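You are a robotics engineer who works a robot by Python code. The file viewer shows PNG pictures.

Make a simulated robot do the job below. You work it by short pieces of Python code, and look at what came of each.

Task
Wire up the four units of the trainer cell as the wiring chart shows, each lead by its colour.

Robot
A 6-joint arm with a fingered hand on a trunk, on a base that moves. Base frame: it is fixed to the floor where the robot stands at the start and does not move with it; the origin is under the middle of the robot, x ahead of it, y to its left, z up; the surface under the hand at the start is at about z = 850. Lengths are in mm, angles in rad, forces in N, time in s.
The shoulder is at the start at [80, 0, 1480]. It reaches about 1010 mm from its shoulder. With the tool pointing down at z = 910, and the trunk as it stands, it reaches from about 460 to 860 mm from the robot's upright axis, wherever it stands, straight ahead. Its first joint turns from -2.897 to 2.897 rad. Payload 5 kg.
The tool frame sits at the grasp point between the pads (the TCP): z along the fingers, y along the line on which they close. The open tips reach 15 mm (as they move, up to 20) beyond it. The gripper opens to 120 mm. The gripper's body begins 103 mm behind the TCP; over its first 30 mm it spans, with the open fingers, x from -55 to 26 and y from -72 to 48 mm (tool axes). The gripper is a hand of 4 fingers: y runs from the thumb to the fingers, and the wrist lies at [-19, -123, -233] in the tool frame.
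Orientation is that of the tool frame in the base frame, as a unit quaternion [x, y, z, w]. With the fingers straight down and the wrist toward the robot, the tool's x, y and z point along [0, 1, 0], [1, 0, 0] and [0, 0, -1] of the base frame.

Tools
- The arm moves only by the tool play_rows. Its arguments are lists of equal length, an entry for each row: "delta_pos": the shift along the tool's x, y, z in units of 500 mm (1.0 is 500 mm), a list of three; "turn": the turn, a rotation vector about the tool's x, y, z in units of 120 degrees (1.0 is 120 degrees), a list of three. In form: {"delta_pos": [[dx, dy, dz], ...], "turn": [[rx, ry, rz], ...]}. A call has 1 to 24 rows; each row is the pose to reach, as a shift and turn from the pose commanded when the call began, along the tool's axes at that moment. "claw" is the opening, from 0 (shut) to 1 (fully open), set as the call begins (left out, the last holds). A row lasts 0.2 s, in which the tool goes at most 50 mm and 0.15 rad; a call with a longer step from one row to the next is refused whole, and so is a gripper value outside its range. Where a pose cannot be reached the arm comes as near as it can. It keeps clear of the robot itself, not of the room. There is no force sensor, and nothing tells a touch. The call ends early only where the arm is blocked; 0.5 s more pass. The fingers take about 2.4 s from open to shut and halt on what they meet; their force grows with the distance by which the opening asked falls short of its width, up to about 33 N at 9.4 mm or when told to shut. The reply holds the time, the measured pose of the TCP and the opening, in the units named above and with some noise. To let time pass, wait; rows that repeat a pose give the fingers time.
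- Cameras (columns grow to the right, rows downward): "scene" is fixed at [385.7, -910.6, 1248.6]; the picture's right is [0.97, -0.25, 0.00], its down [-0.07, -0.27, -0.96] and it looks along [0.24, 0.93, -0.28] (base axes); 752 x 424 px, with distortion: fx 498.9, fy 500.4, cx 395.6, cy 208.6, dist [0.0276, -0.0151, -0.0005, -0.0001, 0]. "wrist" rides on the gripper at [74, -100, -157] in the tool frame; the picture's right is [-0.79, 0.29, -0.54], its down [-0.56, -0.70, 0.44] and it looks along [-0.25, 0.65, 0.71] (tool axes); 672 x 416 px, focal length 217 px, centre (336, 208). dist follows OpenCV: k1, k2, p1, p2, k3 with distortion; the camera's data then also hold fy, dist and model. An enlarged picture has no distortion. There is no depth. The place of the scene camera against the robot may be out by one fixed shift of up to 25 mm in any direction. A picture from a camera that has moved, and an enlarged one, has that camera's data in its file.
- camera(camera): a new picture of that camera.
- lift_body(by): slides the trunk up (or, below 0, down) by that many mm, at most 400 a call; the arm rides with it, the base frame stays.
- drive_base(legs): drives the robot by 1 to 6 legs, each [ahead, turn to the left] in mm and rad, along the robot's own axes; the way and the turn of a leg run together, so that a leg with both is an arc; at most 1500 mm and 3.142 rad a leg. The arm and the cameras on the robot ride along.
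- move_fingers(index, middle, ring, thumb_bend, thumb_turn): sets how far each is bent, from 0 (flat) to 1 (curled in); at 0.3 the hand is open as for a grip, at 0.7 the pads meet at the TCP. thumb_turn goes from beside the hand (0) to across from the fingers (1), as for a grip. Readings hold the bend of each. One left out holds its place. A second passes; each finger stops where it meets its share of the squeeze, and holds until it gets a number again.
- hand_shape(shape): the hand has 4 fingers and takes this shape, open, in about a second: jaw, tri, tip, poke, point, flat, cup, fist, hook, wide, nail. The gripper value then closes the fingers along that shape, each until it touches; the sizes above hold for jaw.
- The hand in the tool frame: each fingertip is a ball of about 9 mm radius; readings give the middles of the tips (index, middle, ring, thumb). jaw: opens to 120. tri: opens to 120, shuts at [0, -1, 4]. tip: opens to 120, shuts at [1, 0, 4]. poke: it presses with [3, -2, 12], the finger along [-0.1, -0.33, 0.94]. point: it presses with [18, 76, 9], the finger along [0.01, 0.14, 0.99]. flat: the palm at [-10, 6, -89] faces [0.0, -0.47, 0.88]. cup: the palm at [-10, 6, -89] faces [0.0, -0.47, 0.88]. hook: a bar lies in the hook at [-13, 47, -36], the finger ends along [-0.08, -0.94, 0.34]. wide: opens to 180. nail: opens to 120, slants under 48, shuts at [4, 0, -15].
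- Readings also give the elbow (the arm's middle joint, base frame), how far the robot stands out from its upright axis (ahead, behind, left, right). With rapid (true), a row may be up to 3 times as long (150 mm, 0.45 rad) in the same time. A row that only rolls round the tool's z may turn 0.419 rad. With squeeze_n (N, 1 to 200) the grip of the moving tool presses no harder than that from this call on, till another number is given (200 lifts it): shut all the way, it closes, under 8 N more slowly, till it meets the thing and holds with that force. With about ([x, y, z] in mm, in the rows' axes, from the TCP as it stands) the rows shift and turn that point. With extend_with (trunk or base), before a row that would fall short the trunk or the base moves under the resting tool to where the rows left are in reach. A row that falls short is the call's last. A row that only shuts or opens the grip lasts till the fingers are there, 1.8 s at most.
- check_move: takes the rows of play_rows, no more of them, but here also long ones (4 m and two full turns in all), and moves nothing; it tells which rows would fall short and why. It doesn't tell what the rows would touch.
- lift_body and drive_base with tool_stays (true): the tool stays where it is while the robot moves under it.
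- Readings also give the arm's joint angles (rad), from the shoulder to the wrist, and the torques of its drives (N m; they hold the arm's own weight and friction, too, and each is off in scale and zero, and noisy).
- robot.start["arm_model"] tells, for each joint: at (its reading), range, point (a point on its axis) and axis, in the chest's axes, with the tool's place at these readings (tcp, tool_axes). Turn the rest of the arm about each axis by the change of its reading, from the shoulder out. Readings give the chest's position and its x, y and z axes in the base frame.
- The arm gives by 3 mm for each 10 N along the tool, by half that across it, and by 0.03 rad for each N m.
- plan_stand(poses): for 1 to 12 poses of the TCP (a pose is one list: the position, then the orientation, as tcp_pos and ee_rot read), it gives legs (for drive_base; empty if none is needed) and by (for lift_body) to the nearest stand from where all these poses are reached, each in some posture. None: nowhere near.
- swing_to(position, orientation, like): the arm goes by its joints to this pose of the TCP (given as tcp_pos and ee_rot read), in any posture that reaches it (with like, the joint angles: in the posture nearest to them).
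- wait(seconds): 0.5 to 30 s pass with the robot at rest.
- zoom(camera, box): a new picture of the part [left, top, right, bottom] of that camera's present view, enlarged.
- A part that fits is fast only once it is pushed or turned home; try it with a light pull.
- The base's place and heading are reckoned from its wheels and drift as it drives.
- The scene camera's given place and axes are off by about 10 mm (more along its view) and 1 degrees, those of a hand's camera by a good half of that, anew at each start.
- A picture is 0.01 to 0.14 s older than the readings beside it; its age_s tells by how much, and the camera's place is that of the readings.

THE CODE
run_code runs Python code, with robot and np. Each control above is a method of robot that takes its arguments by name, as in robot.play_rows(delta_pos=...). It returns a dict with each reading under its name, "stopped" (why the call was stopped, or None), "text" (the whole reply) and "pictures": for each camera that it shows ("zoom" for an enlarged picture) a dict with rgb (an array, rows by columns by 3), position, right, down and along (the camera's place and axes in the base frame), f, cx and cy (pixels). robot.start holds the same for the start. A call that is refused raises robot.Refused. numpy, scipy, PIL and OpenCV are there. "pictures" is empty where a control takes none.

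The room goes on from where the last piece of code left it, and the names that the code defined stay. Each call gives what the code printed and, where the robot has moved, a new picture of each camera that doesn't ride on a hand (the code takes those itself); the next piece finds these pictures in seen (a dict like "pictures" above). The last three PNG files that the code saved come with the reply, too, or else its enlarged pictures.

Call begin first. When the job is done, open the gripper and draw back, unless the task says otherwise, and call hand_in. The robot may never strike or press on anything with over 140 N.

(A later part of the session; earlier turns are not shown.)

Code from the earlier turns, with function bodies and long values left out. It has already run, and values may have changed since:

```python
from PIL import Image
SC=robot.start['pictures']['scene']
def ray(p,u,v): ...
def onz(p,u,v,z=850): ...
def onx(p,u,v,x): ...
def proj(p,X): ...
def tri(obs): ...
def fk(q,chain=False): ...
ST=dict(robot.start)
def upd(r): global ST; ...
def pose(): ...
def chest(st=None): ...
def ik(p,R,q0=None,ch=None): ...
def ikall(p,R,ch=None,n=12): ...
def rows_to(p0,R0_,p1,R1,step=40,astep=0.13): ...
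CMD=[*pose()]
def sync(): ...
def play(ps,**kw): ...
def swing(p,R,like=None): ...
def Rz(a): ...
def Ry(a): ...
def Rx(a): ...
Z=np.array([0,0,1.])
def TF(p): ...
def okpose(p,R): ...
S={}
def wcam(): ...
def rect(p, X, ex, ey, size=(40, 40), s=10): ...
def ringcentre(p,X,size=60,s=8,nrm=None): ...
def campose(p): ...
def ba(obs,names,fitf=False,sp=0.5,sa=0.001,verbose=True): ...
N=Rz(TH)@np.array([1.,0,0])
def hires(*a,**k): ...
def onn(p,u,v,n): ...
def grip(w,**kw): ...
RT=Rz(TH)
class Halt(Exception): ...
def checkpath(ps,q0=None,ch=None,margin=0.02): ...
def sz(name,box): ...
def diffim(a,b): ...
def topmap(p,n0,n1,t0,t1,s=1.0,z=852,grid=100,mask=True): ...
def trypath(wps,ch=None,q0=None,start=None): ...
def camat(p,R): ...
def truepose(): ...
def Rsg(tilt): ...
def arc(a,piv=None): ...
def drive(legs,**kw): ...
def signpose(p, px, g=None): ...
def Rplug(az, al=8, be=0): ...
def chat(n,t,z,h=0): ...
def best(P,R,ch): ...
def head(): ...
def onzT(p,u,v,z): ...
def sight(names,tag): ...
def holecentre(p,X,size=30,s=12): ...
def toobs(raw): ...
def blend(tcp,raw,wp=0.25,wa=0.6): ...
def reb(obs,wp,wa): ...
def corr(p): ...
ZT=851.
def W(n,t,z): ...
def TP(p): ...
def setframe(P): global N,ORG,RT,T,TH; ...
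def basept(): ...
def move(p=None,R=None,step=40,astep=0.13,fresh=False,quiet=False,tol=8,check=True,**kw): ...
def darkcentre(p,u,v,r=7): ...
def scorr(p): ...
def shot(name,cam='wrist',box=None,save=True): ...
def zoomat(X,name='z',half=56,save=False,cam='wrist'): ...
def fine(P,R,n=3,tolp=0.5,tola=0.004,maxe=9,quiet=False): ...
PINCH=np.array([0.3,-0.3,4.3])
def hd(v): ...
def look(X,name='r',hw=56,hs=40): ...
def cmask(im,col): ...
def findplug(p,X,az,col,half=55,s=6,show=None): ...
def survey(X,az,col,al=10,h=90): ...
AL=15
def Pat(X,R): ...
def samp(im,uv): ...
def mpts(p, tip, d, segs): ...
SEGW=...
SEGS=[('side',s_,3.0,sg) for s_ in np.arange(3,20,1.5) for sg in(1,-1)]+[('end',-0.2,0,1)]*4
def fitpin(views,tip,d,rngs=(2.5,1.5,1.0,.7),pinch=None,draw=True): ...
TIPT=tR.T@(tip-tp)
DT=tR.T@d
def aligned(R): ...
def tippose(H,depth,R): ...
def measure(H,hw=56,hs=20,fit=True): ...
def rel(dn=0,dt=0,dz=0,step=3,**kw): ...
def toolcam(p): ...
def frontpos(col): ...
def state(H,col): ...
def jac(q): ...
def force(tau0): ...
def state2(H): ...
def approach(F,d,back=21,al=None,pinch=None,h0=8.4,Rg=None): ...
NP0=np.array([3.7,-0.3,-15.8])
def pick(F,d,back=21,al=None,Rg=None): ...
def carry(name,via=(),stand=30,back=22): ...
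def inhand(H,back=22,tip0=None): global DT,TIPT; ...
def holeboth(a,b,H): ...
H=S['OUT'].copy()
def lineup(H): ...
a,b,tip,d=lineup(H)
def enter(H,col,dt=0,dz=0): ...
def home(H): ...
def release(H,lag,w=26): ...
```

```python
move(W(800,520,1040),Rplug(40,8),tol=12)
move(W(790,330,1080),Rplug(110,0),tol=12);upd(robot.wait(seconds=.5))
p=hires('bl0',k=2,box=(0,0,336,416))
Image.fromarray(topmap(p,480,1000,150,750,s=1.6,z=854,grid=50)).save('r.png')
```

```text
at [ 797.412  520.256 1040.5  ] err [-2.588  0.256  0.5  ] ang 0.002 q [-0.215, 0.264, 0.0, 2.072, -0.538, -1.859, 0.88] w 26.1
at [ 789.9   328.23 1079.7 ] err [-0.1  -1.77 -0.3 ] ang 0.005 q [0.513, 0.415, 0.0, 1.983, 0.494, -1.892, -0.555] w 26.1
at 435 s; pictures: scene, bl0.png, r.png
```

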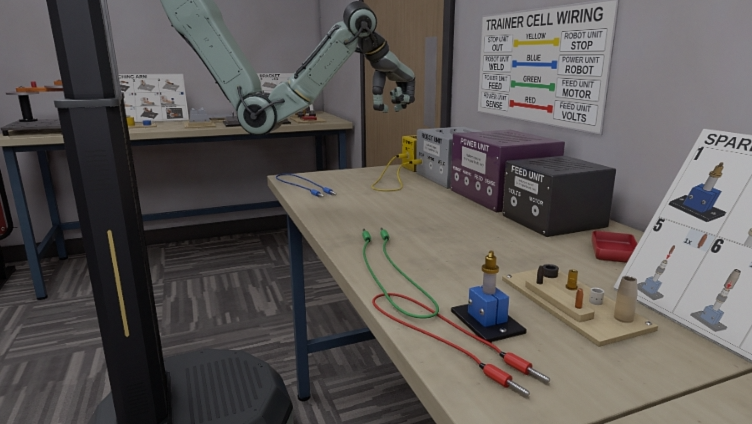

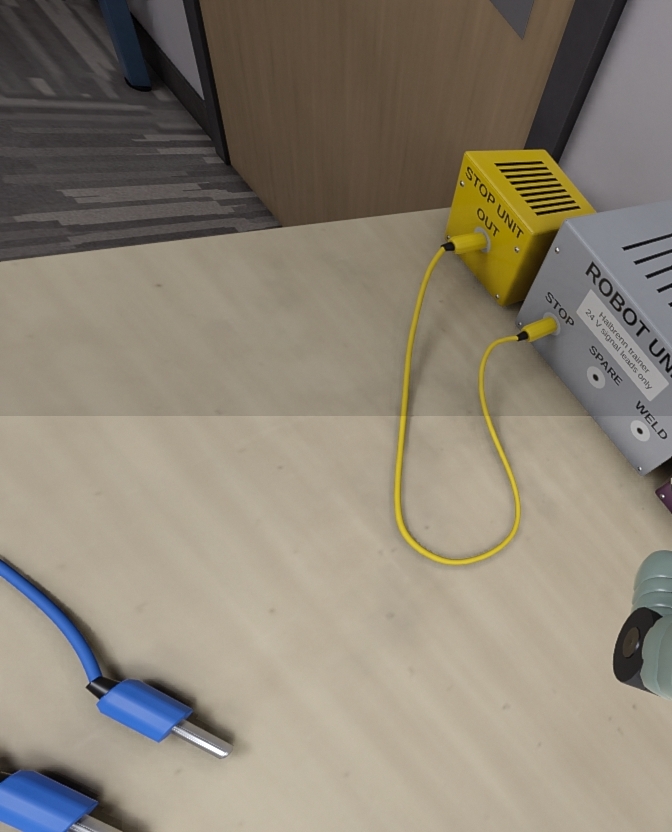

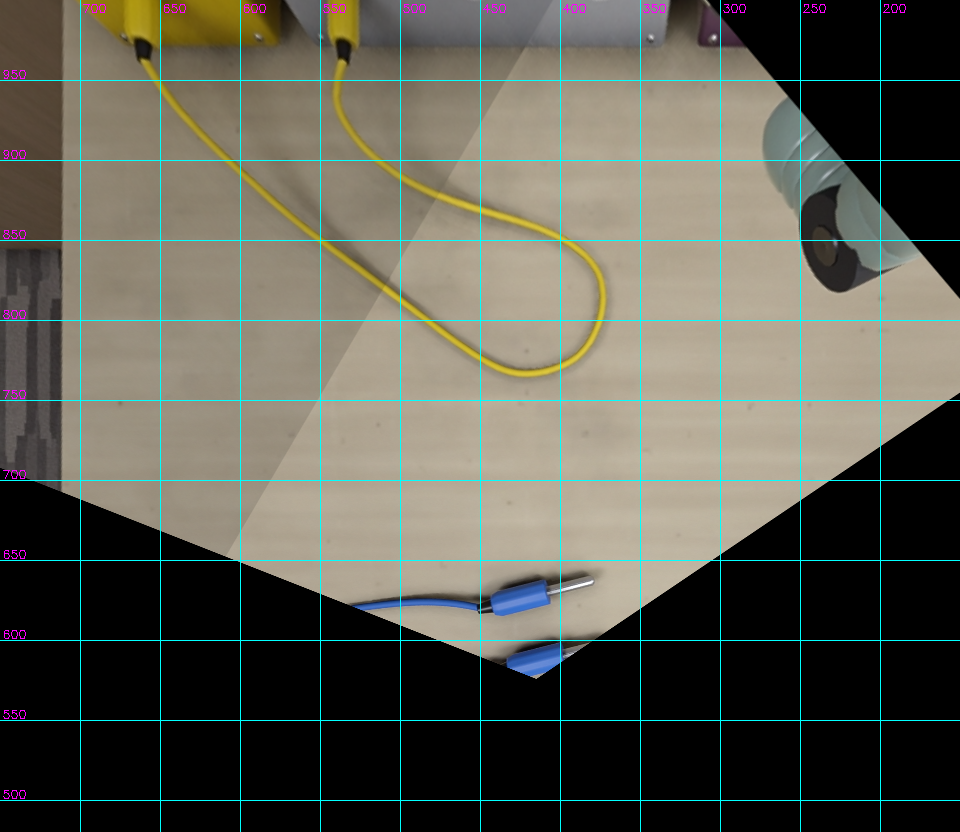

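```python
upd(robot.hand_shape(shape='tip'));grip(26)
for n_,t_,az in [(627,428,105),(660,340,140),(760,290,190),(760,290,210),(800,250,190)]:
    R=Rplug(az,0);q,e=ik(W(n_,t_,865),R);print(n_,t_,az,round(e,1),q,(fk(q,True)[3]+chest()[0])[2].round())
for n_,t_,az in [(760,290,10),(760,290,30),(700,290,20)]:
    R=Rplug(az,15);e,q,ez=best(W(n_,t_,845),R,chest());print(n_,t_,az,round(e,1),q,ez.round())
def survey2(X,az,col,haz,al=0,h=100):
    R=Rplug(haz,al);dv=RT@Rz(haz)@np.array([1.,0,0]);sv=np.cross(Z,dv)
    P=X-dv*50-sv*25;P[2]=ZT+h
    move(P,R,tol=12);upd(robot.wait(seconds=.5))
    p=zoomat(X,'sv',half=84);return findplug(p,X,az,col)
F,d,im=survey2(W(627,428,858.5),-75,'b',105);Image.fromarray(im).save('r2.png')
```

```text
627 428 105 0.0 [ 0.431 -0.287  0.     2.13   0.391 -1.326 -0.657] 1044.0
660 340 140 0.0 [ 0.682  0.07   0.     1.779  0.659 -1.764 -1.365] 1042.0
760 290 190 0.0 [ 0.558  0.624  0.     0.945  0.522 -1.968 -2.166] 1137.0
760 290 210 3.3 [ 0.499  0.732  0.     0.738  0.372 -2.007 -2.496] 1168.0
800 250 190 0.0 [ 0.58   0.93   0.     0.348  0.474 -1.723 -2.329] 1233.0
760 290 10 0.0 [ 0.238  0.038  0.     1.72  -0.523 -1.302  1.299] 1040.0
760 290 30 0.0 [ 0.36  -0.009  0.     1.772 -0.269 -1.126  0.841] 1038.0
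700 290 20 0.0 [ 0.344 -0.133  0.     1.9   -0.384 -1.189  1.034] 1037.0
at [663.541 383.587 951.6  ] err [-0.548 -2.587  0.6  ] ang 0.006 q [0.522, -0.084, 0.0, 2.222, 0.431, -1.632, -0.616] w 26.2
plug front [630.8 407. ] az -75.7 len 35.9 width 15.4 +-0.0
at 441 s; pictures: scene, r2.png
```

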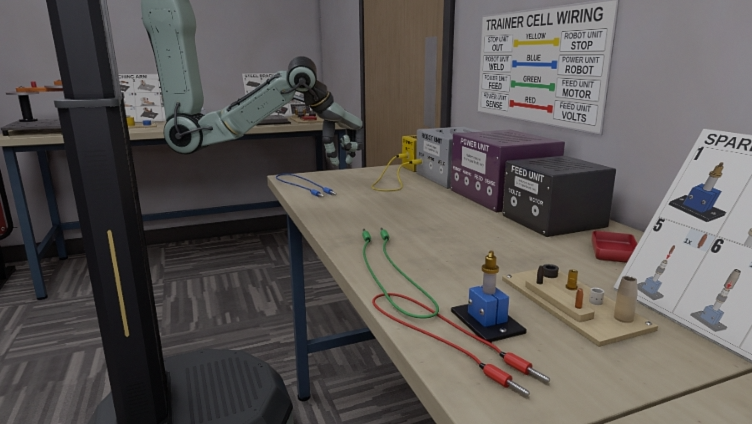

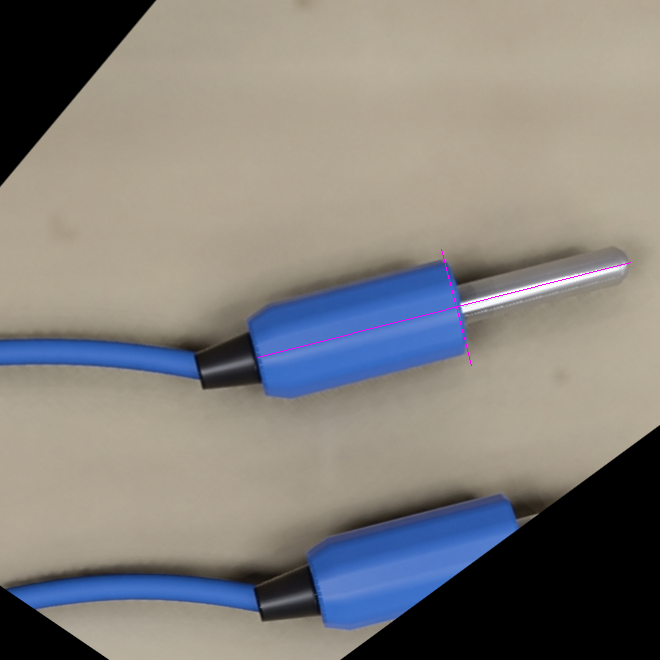

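```python
def relocate(F,d,haz,path,pinch,h0,back=15,al=0,lift=4,w=26):
    Rg=Rplug(haz,al)
    G,Pg,Rg=approach(F,d,back=back,pinch=pinch,h0=h0,Rg=Rg)
    grip(0,squeeze_n=5);print('closed',ST['grip_width'])
    move(Pg+Z*lift,step=4,quiet=True)
    ps=[];p,R=CMD
    for n_,t_,az in path:
        R2=Rplug(az,al);p2=W(n_,t_,ZT+h0+lift)-R2@pinch;ps+=rows_to(p,R,p2,R2,18,.09);p,R=p2,R2
    ok,info=checkpath(ps)
    if not ok: print('unreachable',info)
    else:
        r=play(ps);print('moved',TP(pose()[0]),TF(pose()[0]-CMD[0]),ST['grip_width'],len(ps))
    move(CMD[0]-Z*(lift-.5),step=4,quiet=True,check=False);print('down',ST['grip_width'])
    grip(w,squeeze_n=200);upd(robot.wait(seconds=.5))
    move(CMD[0]+Z*30,step=10,quiet=True)
path=[(650,345,135),(740,270,175)]
Rg=Rplug(hd(d)+180,0);G=F-d*15
print(trypath([(W(n,t,890),Rplug(az,0)) for n,t,az in path],start=(G+Z*30,Rg)))
relocate(F,d,hd(d)+180,path,PINCH,10.5)
a,b=look(W(720,300,858),hw=110,hs=62)
```

```text
(True, array([ 0.643,  0.525,  0.   ,  1.19 ,  0.609, -1.997, -1.917]))
fine err [-0.474  0.291  0.12 ] [ 0.603 -4.493 -0.714]
9 [ 1.1  1.  10.2] 3.03 7.78
4 [0.9 1.7 5.2] 3.69 7.49
1 [-0.6  1.6  1.3] 4.26 8.95
-1 [-0.2  0.4  0.3] 4.65 8.88
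-2.5 [-0.4  0.6 -0.1] 3.07 6.64
closed 8.1
moved [740.572 270.034 870.8  ] [ 0.247 -0.239  1.   ] 10.3 14
down 10.3
Traceback (most recent call last):
  File "code84", line 20, in <module>
    relocate(F,d,hd(d)+180,path,PINCH,10.5)
    ~~~~~~~~^^^^^^^^^^^^^^^^^^^^^^^^^^^^^^^
  File "code84", line 16, in relocate
    move(CMD[0]+Z*30,step=10,quiet=True)
    ~~~~^^^^^^^^^^^^^^^^^^^^^^^^^^^^^^^^
  File "code53", line 26, in move
    if not ok: raise Halt('path not reachable %s of %d'%(info,len(ps)))
               ^^^^^^^^^^^^^^^^^^^^^^^^^^^^^^^^^^^^^^^^^^^^^^^^^^^^^^^^
Halt: path not reachable (2, 2.2, array([ 0.643,  0.525,  0.   ,  1.207,  0.614, -2.007, -1.906])) of 3
at 455 s; pictures: scene
```

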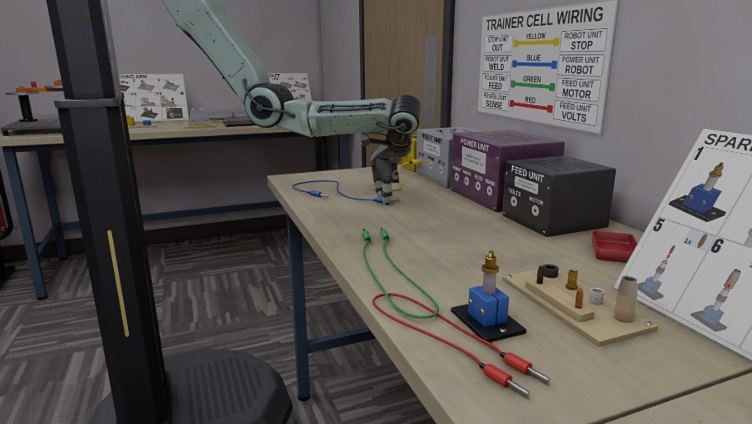

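```python
move(CMD[0]+Z*21,step=10,quiet=True)
move(W(745,270,915),Rplug(150,0),step=10,tol=12)
move(W(750,270,960),Rplug(70,5),tol=12)
upd(robot.hand_shape(shape='nail'));grip(26)
F,d,im=survey(W(740,270,858.5),-3,'b');Image.fromarray(im).save('r2.png')
shot('w')
```

```text
at [744.706 270.624 915.4  ] err [-0.294  0.624  0.4  ] ang 0.005 q [0.684, 0.414, 0.0, 1.447, 0.682, -1.876, -1.492] w 24.0
at [748.701 269.617 962.4  ] err [-1.299 -0.383  2.4  ] ang 0.005 q [0.567, 0.129, 0.0, 1.993, 0.185, -1.492, -0.112] w 24.0
at [704.271 253.966 940.   ] err [ 0.27   2.107 -1.   ] ang 0.007 q [0.29, 0.075, 0.0, 1.983, -0.602, -1.703, 1.23] w 26.0
plug front [755.9 264.8] az -22.4 len 35.5 width 15.7 +-0.0
at 466 s; pictures: scene, r2.png, w.png
```

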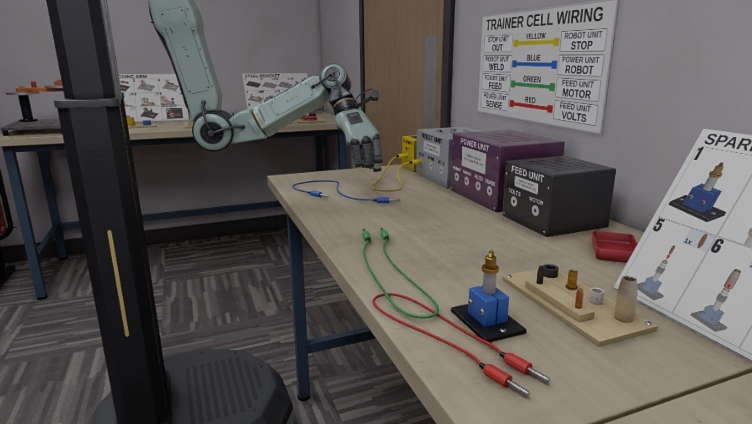

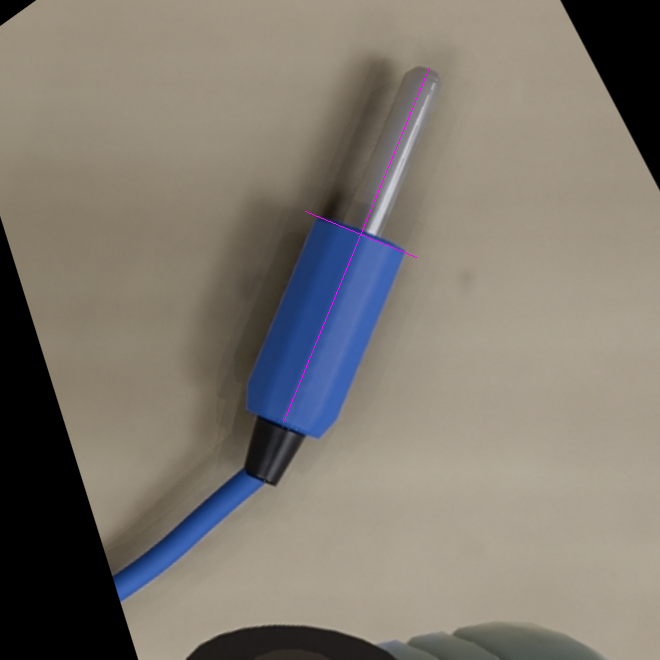

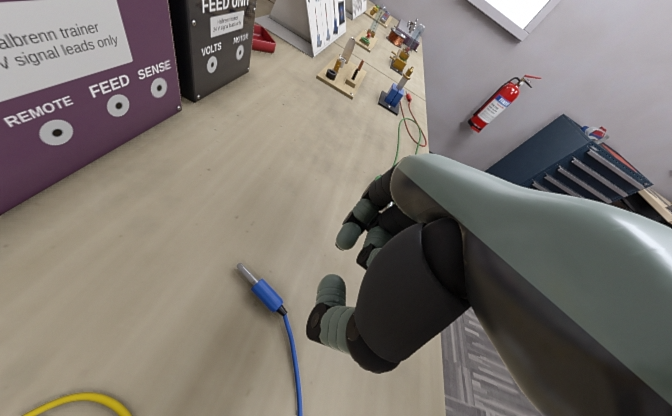

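```python
Rg=Rplug(hd(d),15);print(trypath([(F-d*22+Z*45,Rg),(F-d*22-Z*14,Rg)]))
G,Pg,Rg=pick(F,d,back=22)
import shutil;shutil.copy('r.png','r0.png')
if ST['grip_width']>8:
    carry('WELD',via=[(800,330,900,-5)],stand=45)
    a,b=inhand(S['WELD'])
```

```text
(True, array([ 0.172,  0.144,  0.   ,  1.59 , -0.689, -1.645,  1.823]))
fine err [ 0.124  0.595 -1.448] [-5.866 -5.957  0.025]
9 [0.3 0.1 8.8] 11.1 8.38
4 [-0.5  1.5  4.5] 11.09 7.7
1 [ 0.1  0.6 -0. ] 11.76 7.79
-1 [-0.2  0.8  0.8] 10.86 6.57
-2.5 [-0.1  0.8  0.7] 9.89 6.56
closed 10.9 [5.5, 13.7, -15.2] [2.9, -18.3, -17.1]
lifted 10.5 [5.5, 13.7, -15.2] [3.8, -16.9, -17.3]
(True, array([ 0.005,  0.614,  0.   ,  0.985, -0.663, -1.401,  1.733]))
at [735.783 272.475 882.3  ] err [-0.18  -0.268 -0.881] ang 0.008 q [0.169, 0.15, 0.0, 1.691, -0.702, -1.724, 1.758] w 10.5
at [799.78 329.37 884.2 ] err [-0.244  1.681  0.497] ang 0.009 q [0.073, 0.202, 0.0, 1.628, -0.665, -1.599, 1.609] w 10.5
at [873.3   372.288 887.   ] err [0.043 0.042 1.172] ang 0.006 q [-0.003, 0.36, 0.0, 1.407, -0.663, -1.538, 1.639] w 10.5
fine err [ 0.284  0.113 -0.707] [ 3.271  0.691 -0.937]
tip [925.796 372.273 899.561] yaw -2.4 pitch -0.1 med res mm 0.09 62
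in tool [54.154 -0.241 -0.526] [0.965 0.041 0.258]
at 483 s; pictures: scene, r0.png, r2.png, r.png
```

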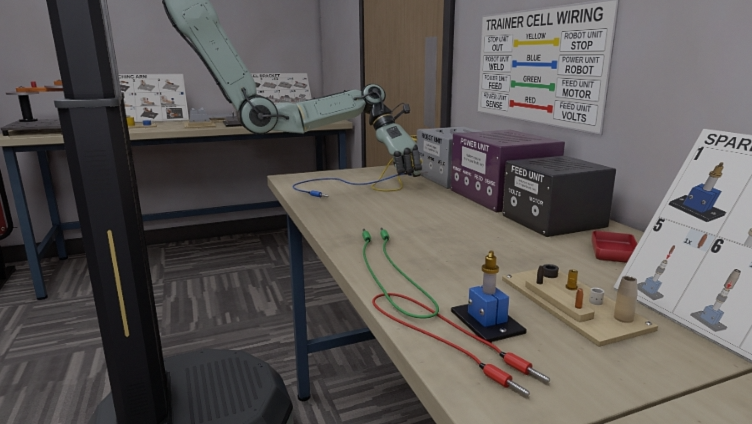

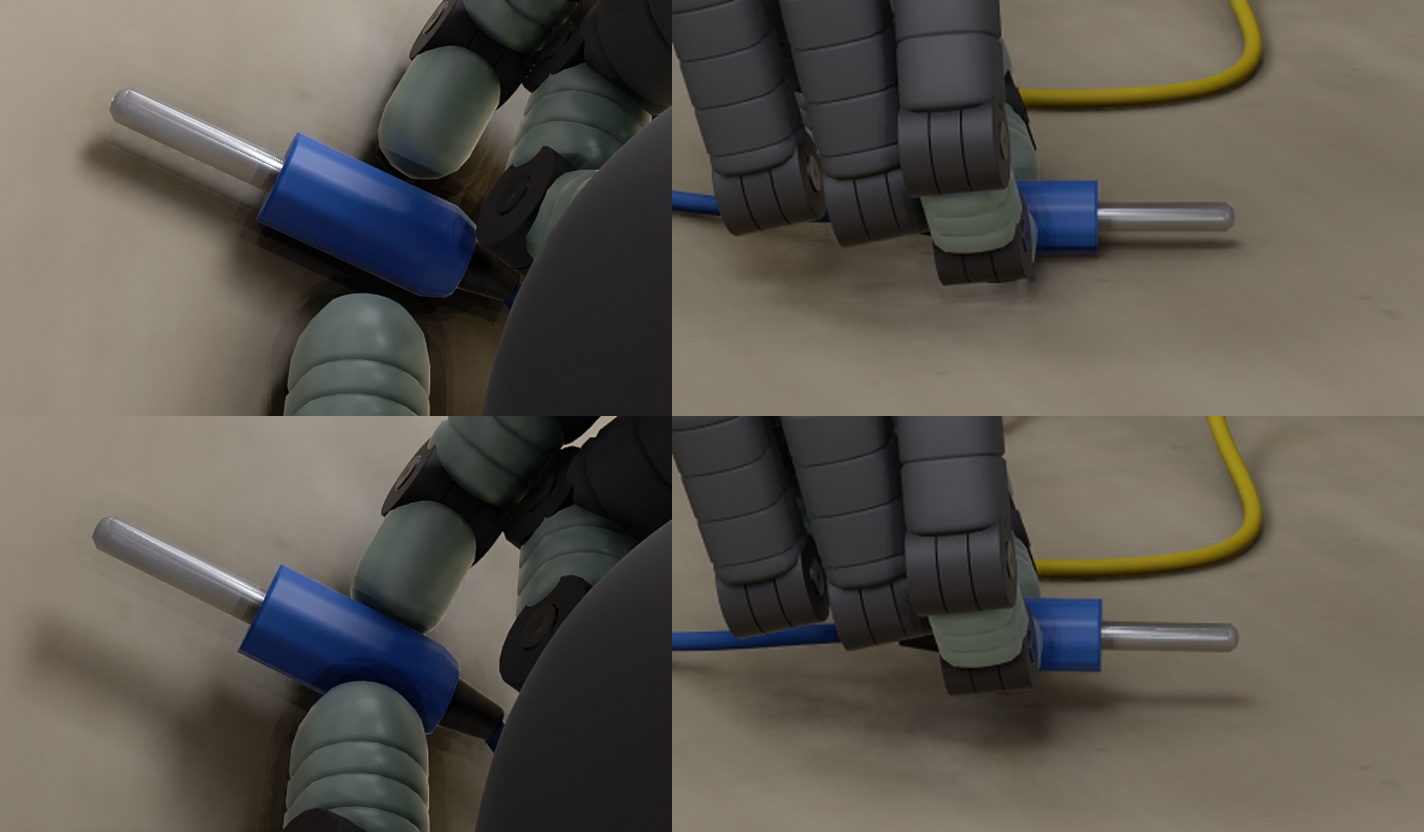

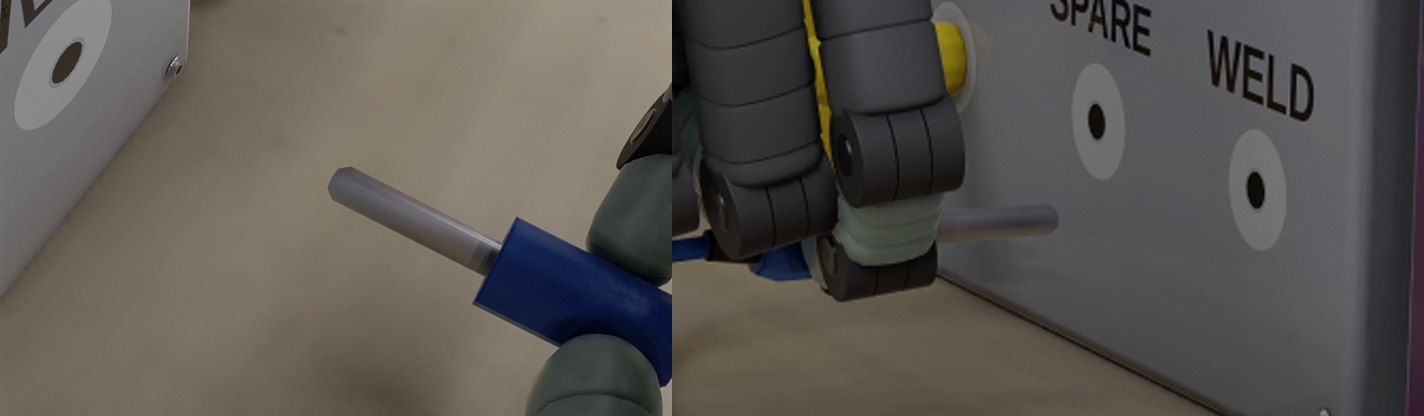

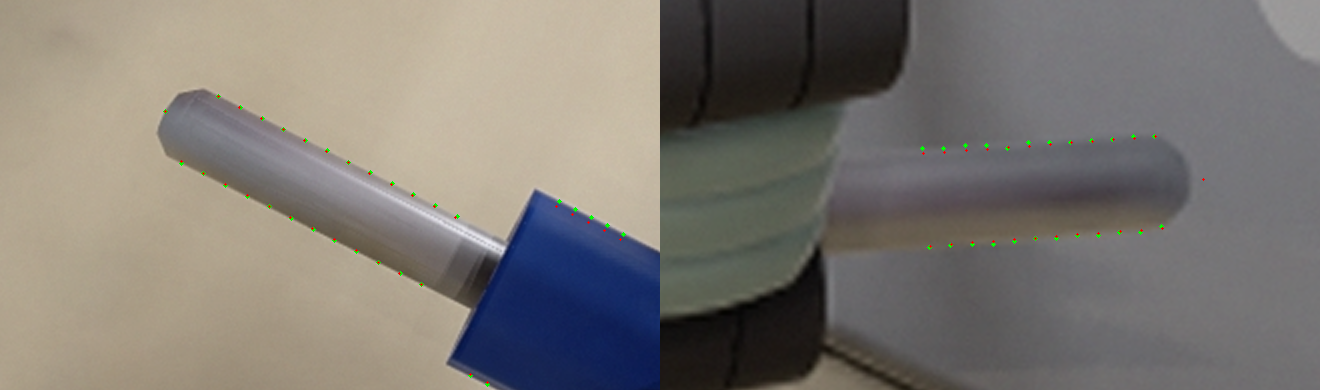

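```python
H=S['WELD'].copy();holeboth(a,b,H)
a,b,tip,d=lineup(H)
```

```text
hole wrist [0.    1.143 2.328] scene [0.    0.499 0.077]
hole both [0.375 0.336 0.328] [0.47962317067115734, 0.4796231706713474]
fine err [ 0.735 -0.841  0.613] [-0.742  2.926 -2.634]
predicted tip - hole [-4.462  0.167  0.417] yaw -0.1 pitch -0.2
tip [964.737 378.273 902.04 ] yaw 3.7 pitch -0.0 med res mm 0.07 59
fit tip - hole [-5.294  3.727  0.915]
at 487 s; pictures: scene, r.png, r2.png
```

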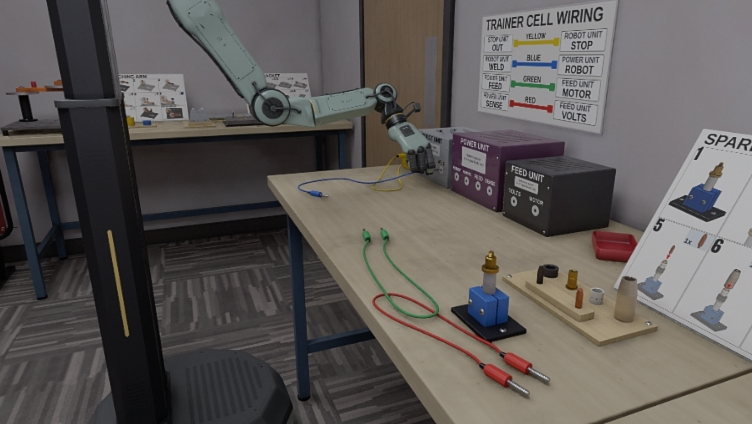

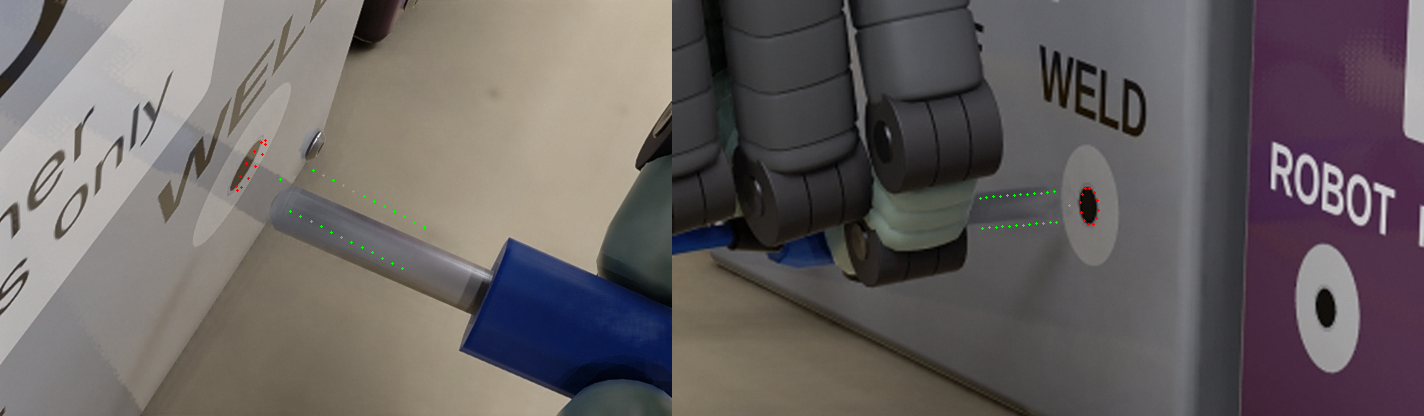

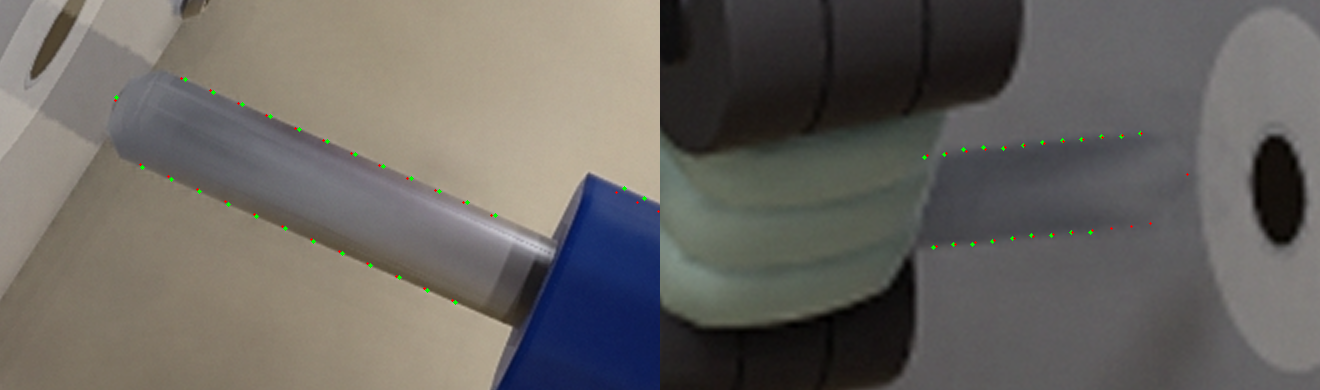

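```python
def adopt(a,tip,d):
    global TIPT,DT
    tp,tR=a['tool'];TIPT=tR.T@(tip-tp);DT=tR.T@d
def realign(H,a,tip,d,depth=-6):
    adopt(a,tip,d);tp,tR=a['tool'];RI=aligned(tR);P=tippose(H,depth,RI)
    move(CMD[0]+(P-tp),RI@tR.T@CMD[1],step=3,astep=.02,quiet=True,check=False)
    a,b,tip,d=measure(H)
    tip,d,im=fitpin([(a,SEGW),(b,SEGS)],tip,d,rngs=(2,1.5,1,.7));Image.fromarray(im).save('r2.png');print('fit tip - hole',TF(tip-H))
    return a,b,tip,d
a,b,tip,d=realign(H,a,tip,d)
```

```text
predicted tip - hole [-6.11   0.716  0.029] yaw 0.4 pitch 0.1
tip [964.104 374.426 901.043] yaw -0.3 pitch 0.3 med res mm 0.07 64
fit tip - hole [-5.928 -0.121 -0.082]
at 488 s; pictures: scene, r.png, r2.png
```

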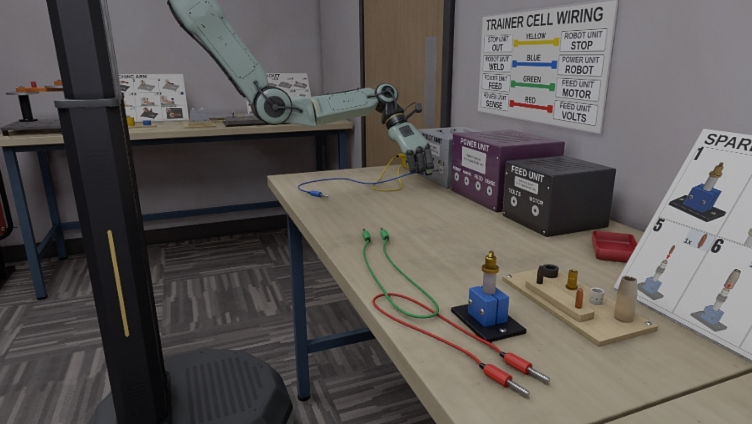

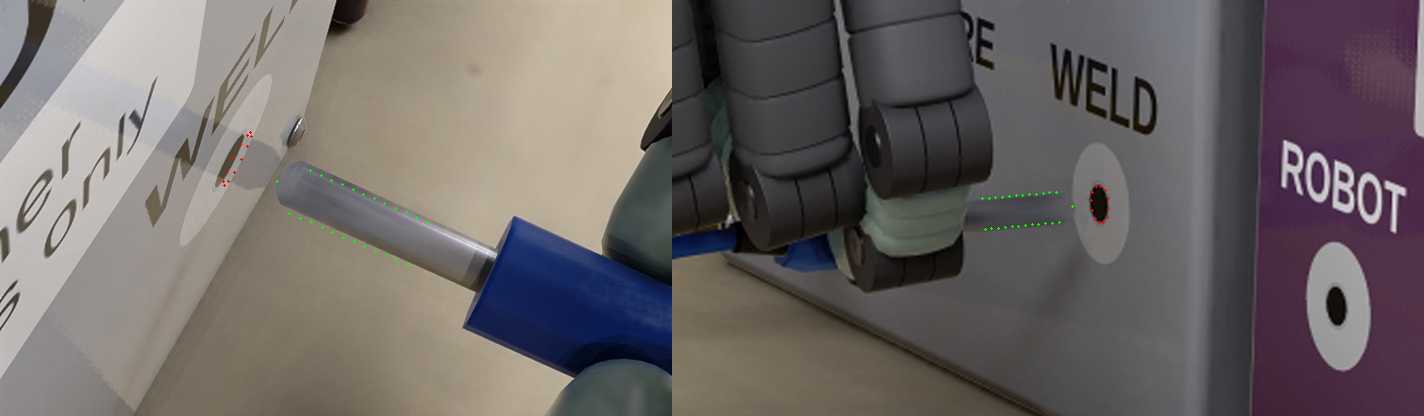

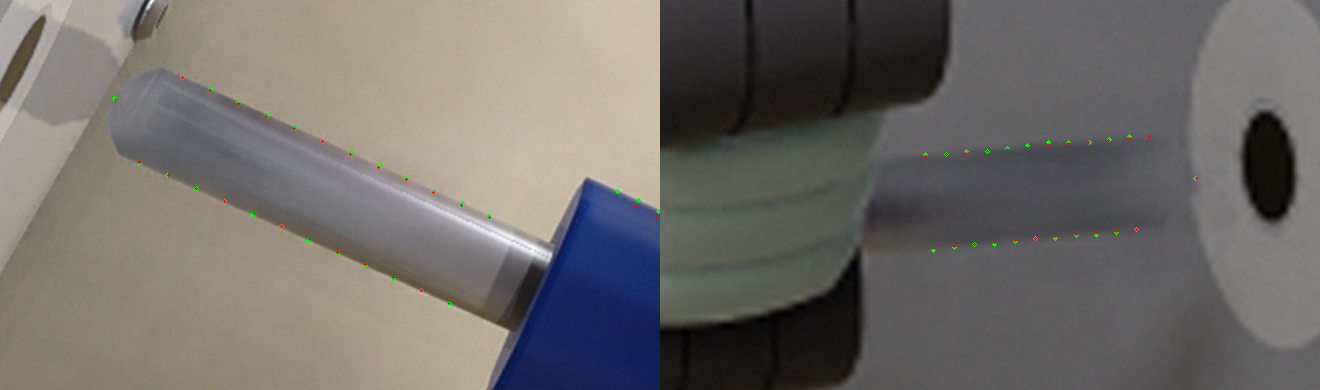

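```python
def plug_in(H,col,dt=0,dz=0):
    if enter(H,col,dt,dz):
        e,lag=home(H)
        if e[0]>30: return release(H,lag)
    measure(H)
adopt(a,tip,d);_=plug_in(H,'b',.4,0)
```

```text
tip [-5.9 -0.1 -0.1] lag [1.4 0.5 0.2] front [0. 0.] w 10.4 [5.5, 13.7, -15.2] [3.1, -18.8, -17.1]
tip [ 0.8 -0.4  1.3] lag [-0.5 -0.5  2.6] front [0. 0.] w 10.4 [5.5, 13.7, -15.2] [3.1, -18.8, -17.1]
tip [4.4 0.1 0.9] lag [-1.1  0.2  1.7] front [-0.1  0.1] w 10.4 [5.5, 13.7, -15.2] [3.1, -18.8, -17.1]
tip [10.2 -0.2  0.6] lag [ 1.9 -0.4  1.2] front [-0.1  0. ] w 10.4 [5.5, 13.7, -15.2] [3.1, -18.8, -17.1]
tip [13.7  0.7  1.2] lag [1.3 0.5 2. ] front [0.8 1. ] w 10.4 [5.5, 13.7, -15.2] [3.1, -18.8, -17.1]
tip [13.6  0.4  0.8] lag [1.2 0.2 1.6] w 9.4 tau [-1.42, 1.01]
tip [16.4 -0.5  0.9] lag [ 1.4 -0.2  1.5] w 8.1 tau [-1.1, 1.26]
tip [18.3  0.2  0.8] lag [-0.3  0.   1.8] w 8.1 tau [-1.07, 1.4]
tip [21.5  0.6  0.4] lag [-0.2  0.7  1.3] w 8.1 tau [-1.11, 1.82]
tip [21.8 -1.4  0.3] lag [-2.9 -1.3  1. ] w 8.1 tau [-1.17, 2.87]
tip [25.8 -1.2  0. ] lag [-1.7 -0.9  0.7] w 8.1 tau [-1.3, 2.21]
tip [27.9 -0.7  0.5] lag [-2.6 -0.1  1.2] w 8.1 tau [-1.53, 2.76]
tip [29.  -0.7 -0.1] lag [-3.6 -0.3  0.7] w 8.1 tau [-1.41, 2.46]
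tip [31.8 -0.5  0.7] lag [-2.8 -0.1  1.8] w 8.3 tau [-1.54, 2.51]
tip [32.2 -0.5  0.7] lag [-4.5 -0.   1.8] w 8.3 tau [-1.49, 3.18]
tip [33.6 -0.6 -0. ] lag [-5.2 -0.1  0.5] w 8.4 tau [-1.54, 3.9]
tip [33.2 -1.3  0.2] lag [-7.4 -0.8  0.5] w 8.4 tau [-1.8, 4.29]
tip [34.9 -1.2 -0.4] lag [-7.6 -1.  -0.3] w 8.4 tau [-1.64, 4.48]
tip [36.1 -1.3  0.8] lag [-8.5 -1.   1.2] w 8.0 tau [-1.5, 4.99]
at [900.51 370.31 936.9 ] err [ 0.889 -1.902  1.207] ang 0.005 q [0.003, 0.452, 0.0, 1.415, -0.654, -1.627, 1.587] w 27.2
at 508 s; pictures: scene, r.png
```

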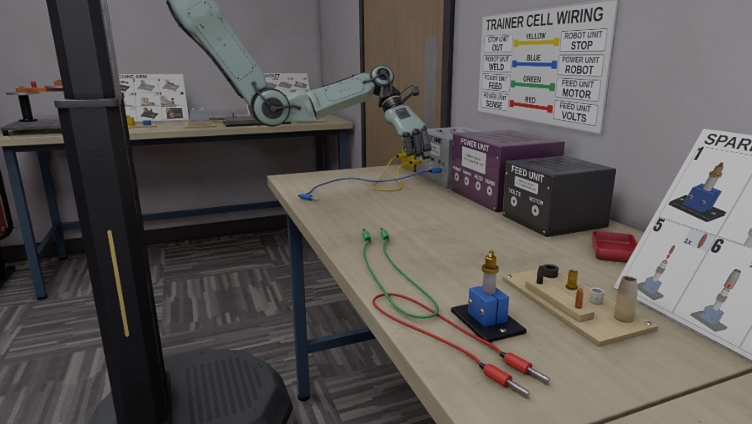

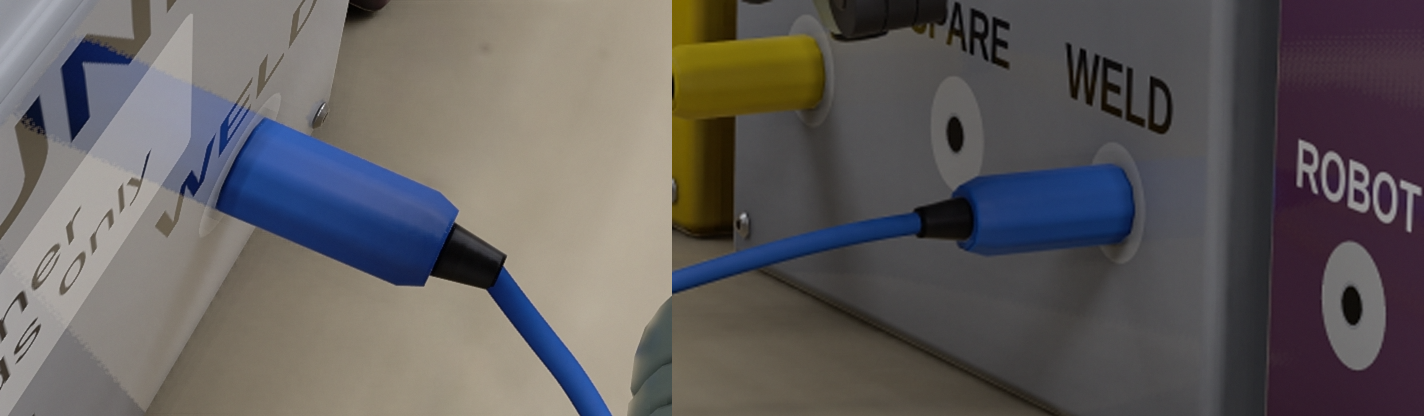

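```python
X=onz(scorr(dict(SC)),305,197,858.5);print(TP(X))
move(W(780,350,1000),Rplug(50,8),tol=12)
move(W(640,340,980),Rplug(105,0),tol=12);upd(robot.wait(seconds=.5))
p=hires('bl1',k=2,box=(0,0,336,416))
Image.fromarray(topmap(p,480,1000,150,750,s=1.6,z=856,grid=50)).save('r.png')
```

```text
[549.313 375.687 858.5  ]
at [ 781.605  351.021 1001.3  ] err [1.605 1.021 1.3  ] ang 0.005 q [0.265, 0.15, 0.0, 2.096, -0.166, -1.604, 0.447] w 27.2
at [641.438 338.276 981.9  ] err [ 1.438 -1.724  1.9  ] ang 0.007 q [0.682, -0.037, 0.0, 2.265, 0.511, -1.768, -0.698] w 27.2
at 513 s; pictures: scene, bl1.png, r.png
```

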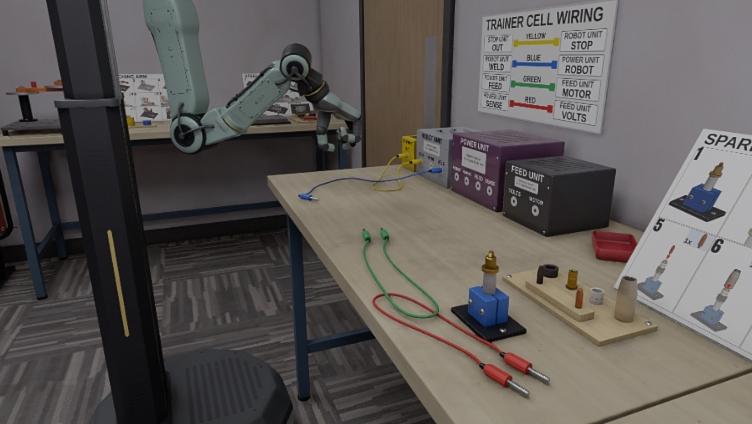

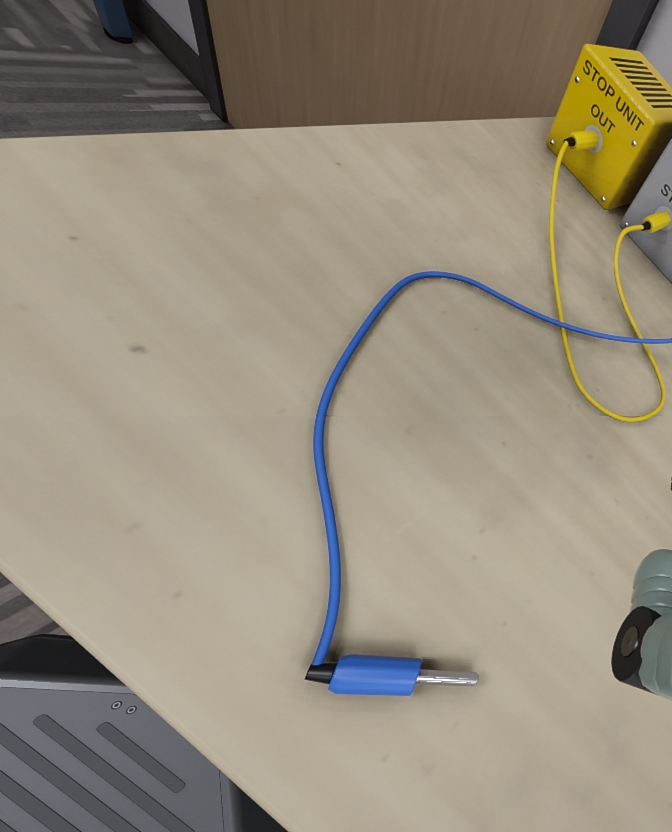

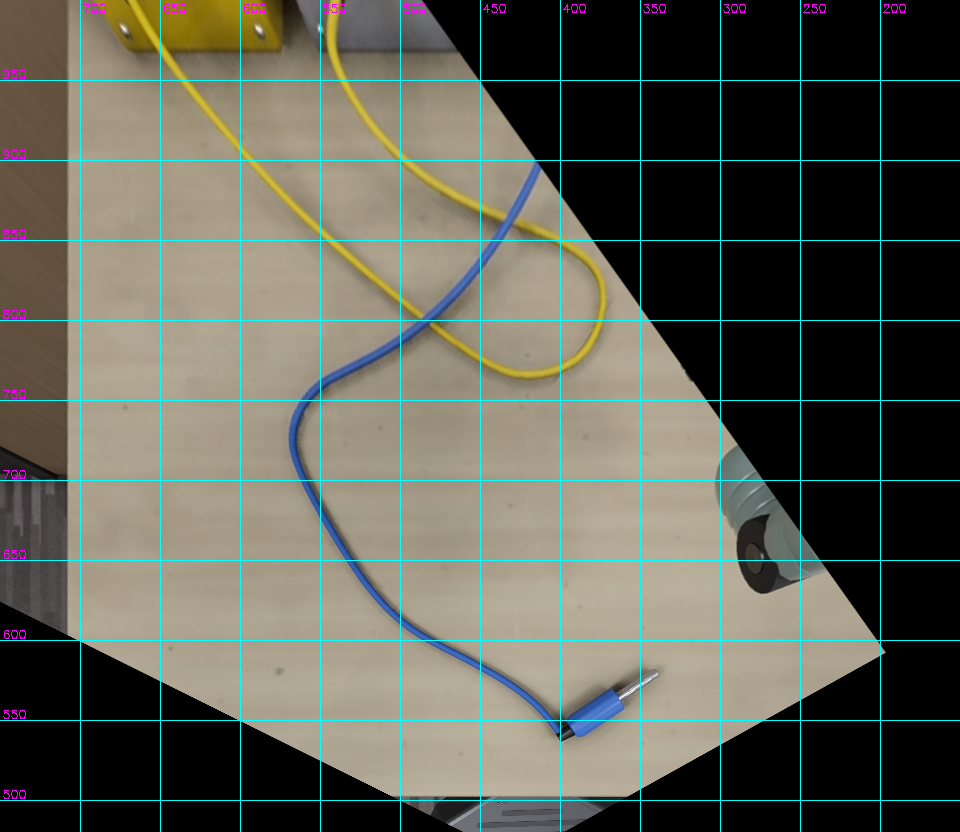

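```python
X=W(555,378,858.5);p=zoomat(X,'sv',half=100);F,d,im=findplug(p,X,-57,'b');Image.fromarray(im).save('r2.png')
path=[(620,300,145),(735,240,172)]
Rg=Rplug(hd(d)+180,0);G=F-d*15
print(trypath([(G+Z*40,Rg),(G-Z*14,Rg)]+[(W(n,t,850),Rplug(az,0)) for n,t,az in path]+[(W(735,240,880),Rplug(172,0))]))
q,e=ik(G-Z*14,Rg);print(q,e,[TP(x+0).round() for x in (fk(q,True)@chest()[1].T+chest()[0])[3:]])
```

```text
plug front [563.2 363.8] az -56.4 len 35.7 width 14.9 +-0.0
(True, array([ 0.697,  0.552,  0.   ,  1.113,  0.596, -1.957, -1.95 ]))
[ 0.813 -0.278  0.     2.061  0.631 -1.622 -1.283] 4.569475431841704e-13 [array([ 222.,  532., 1043.]), array([ 303.,  451., 1029.]), array([ 463.,  292., 1077.]), array([ 498.,  315., 1021.]), array([555., 376., 844.])]
at 513 s; pictures: r2.png
```

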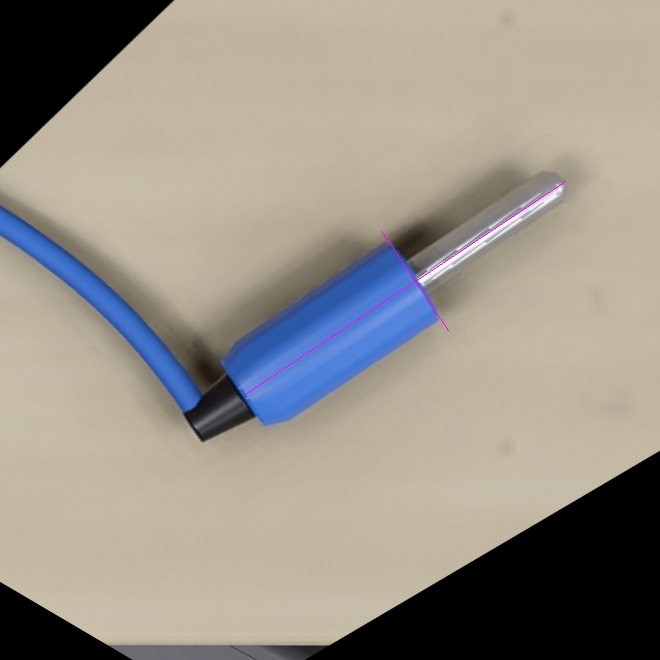

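```python
relocate(F,d,hd(d)+180,path,NP0,8.4,back=14,lift=5)
move(W(740,240,905),Rplug(150,0),step=10,tol=12)
move(W(745,240,950),Rplug(70,5),tol=12)
F,d,im=survey(W(735,240,858.5),-10,'b');Image.fromarray(im).save('r2.png')
```

```text
fine err [0.631 0.303 0.061] [ 4.075 -2.334 -2.033]
9 [0.6 0.  8. ] 4.08 7.84
4 [ 0.7 -0.2  2.8] 3.57 7.09
1 [ 1.  -0.3  0.7] 3.55 7.11
-1 [ 0.8  0.1 -0.7] 2.55 6.25
-2.5 [ 1.1  0.7 -0. ] 1.62 4.85
closed 14.5
moved [739.447 239.763 848.9  ] [ 0.741 -0.019  0.3  ] 10.5 14
down 10.3
at [739.016 238.918 904.9  ] err [-0.984 -1.082 -0.1  ] ang 0.005 q [0.735, 0.449, 0.0, 1.361, 0.668, -1.866, -1.566] w 26.4
at [744.851 240.061 949.8  ] err [-0.149  0.061 -0.2  ] ang 0.004 q [0.634, 0.145, 0.0, 1.936, 0.22, -1.463, -0.175] w 26.4
at [696.552 226.915 940.7  ] err [-0.507  0.533 -0.3  ] ang 0.007 q [0.335, 0.11, 0.0, 1.937, -0.628, -1.74, 1.295] w 26.4
plug front [748.6 238.8] az -4.6 len 35.6 width 15.8 +-0.1
at 536 s; pictures: scene, r2.png
```

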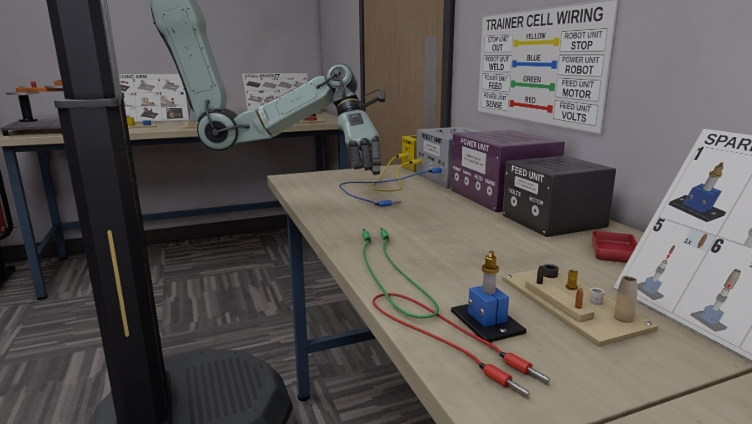

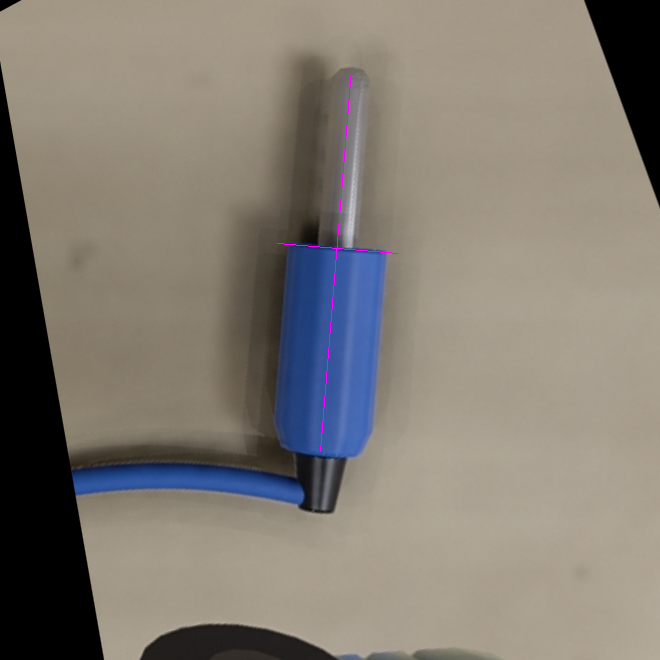

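```python
G,Pg,Rg=pick(F,d,back=21)
shutil.copy('r.png','r0.png')
if ST['grip_width']>8:
    carry('ROBOT',via=[(810,255,900,0)],stand=30,back=21)
    H=S['ROBOT'].copy();a,b=inhand(H,back=21);holeboth(a,b,H)
```

```text
fine err [-0.336 -0.088 -0.081] [ 3.102  1.851 -4.877]
9 [0.4 1.5 8.9] 10.59 8.57
4 [0.3 1.3 5.1] 10.73 8.07
1 [-0.7  1.4  0.3] 10.19 8.09
-1 [-0.7  1.6 -0. ] 10.23 6.26
-2.5 [-0.5  1.4  0.4] 8.36 5.98
closed 12.1 [5.2, 13.1, -15.7] [3.2, -18.3, -18.0]
lifted 11.0 [5.2, 13.1, -15.7] [3.3, -18.4, -17.0]
(True, array([ 0.16 ,  0.632,  0.   ,  0.953, -0.634, -1.296,  1.616]))
at [728.163 240.049 882.5  ] err [ 0.049 -0.085 -0.681] ang 0.005 q [0.309, 0.063, 0.0, 1.805, -0.585, -1.492, 1.4] w 11.0
at [810.364 253.342 882.9  ] err [ 0.138  0.642 -0.803] ang 0.010 q [0.25, 0.227, 0.0, 1.592, -0.585, -1.443, 1.41] w 11.0
at [889.848 277.462 885.5  ] err [ 0.654  0.264 -0.358] ang 0.010 q [0.175, 0.419, 0.0, 1.314, -0.616, -1.414, 1.52] w 11.0
fine err [-1.32  -0.891 -0.343] [-3.25   2.749 -2.319]
tip [938.165 281.886 900.518] yaw 3.1 pitch -0.2 med res mm 0.09 66
in tool [52.275 -5.662 -1.723] [ 0.964 -0.056  0.258]
hole wrist [ 0.    -0.702 -0.792] scene [-0.     0.961  0.079]
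hole both [-0.472 -0.006  0.373] [0.09170892874519852, 0.09170892874494967]
at 552 s; pictures: scene, r0.png, r2.png, r.png
```

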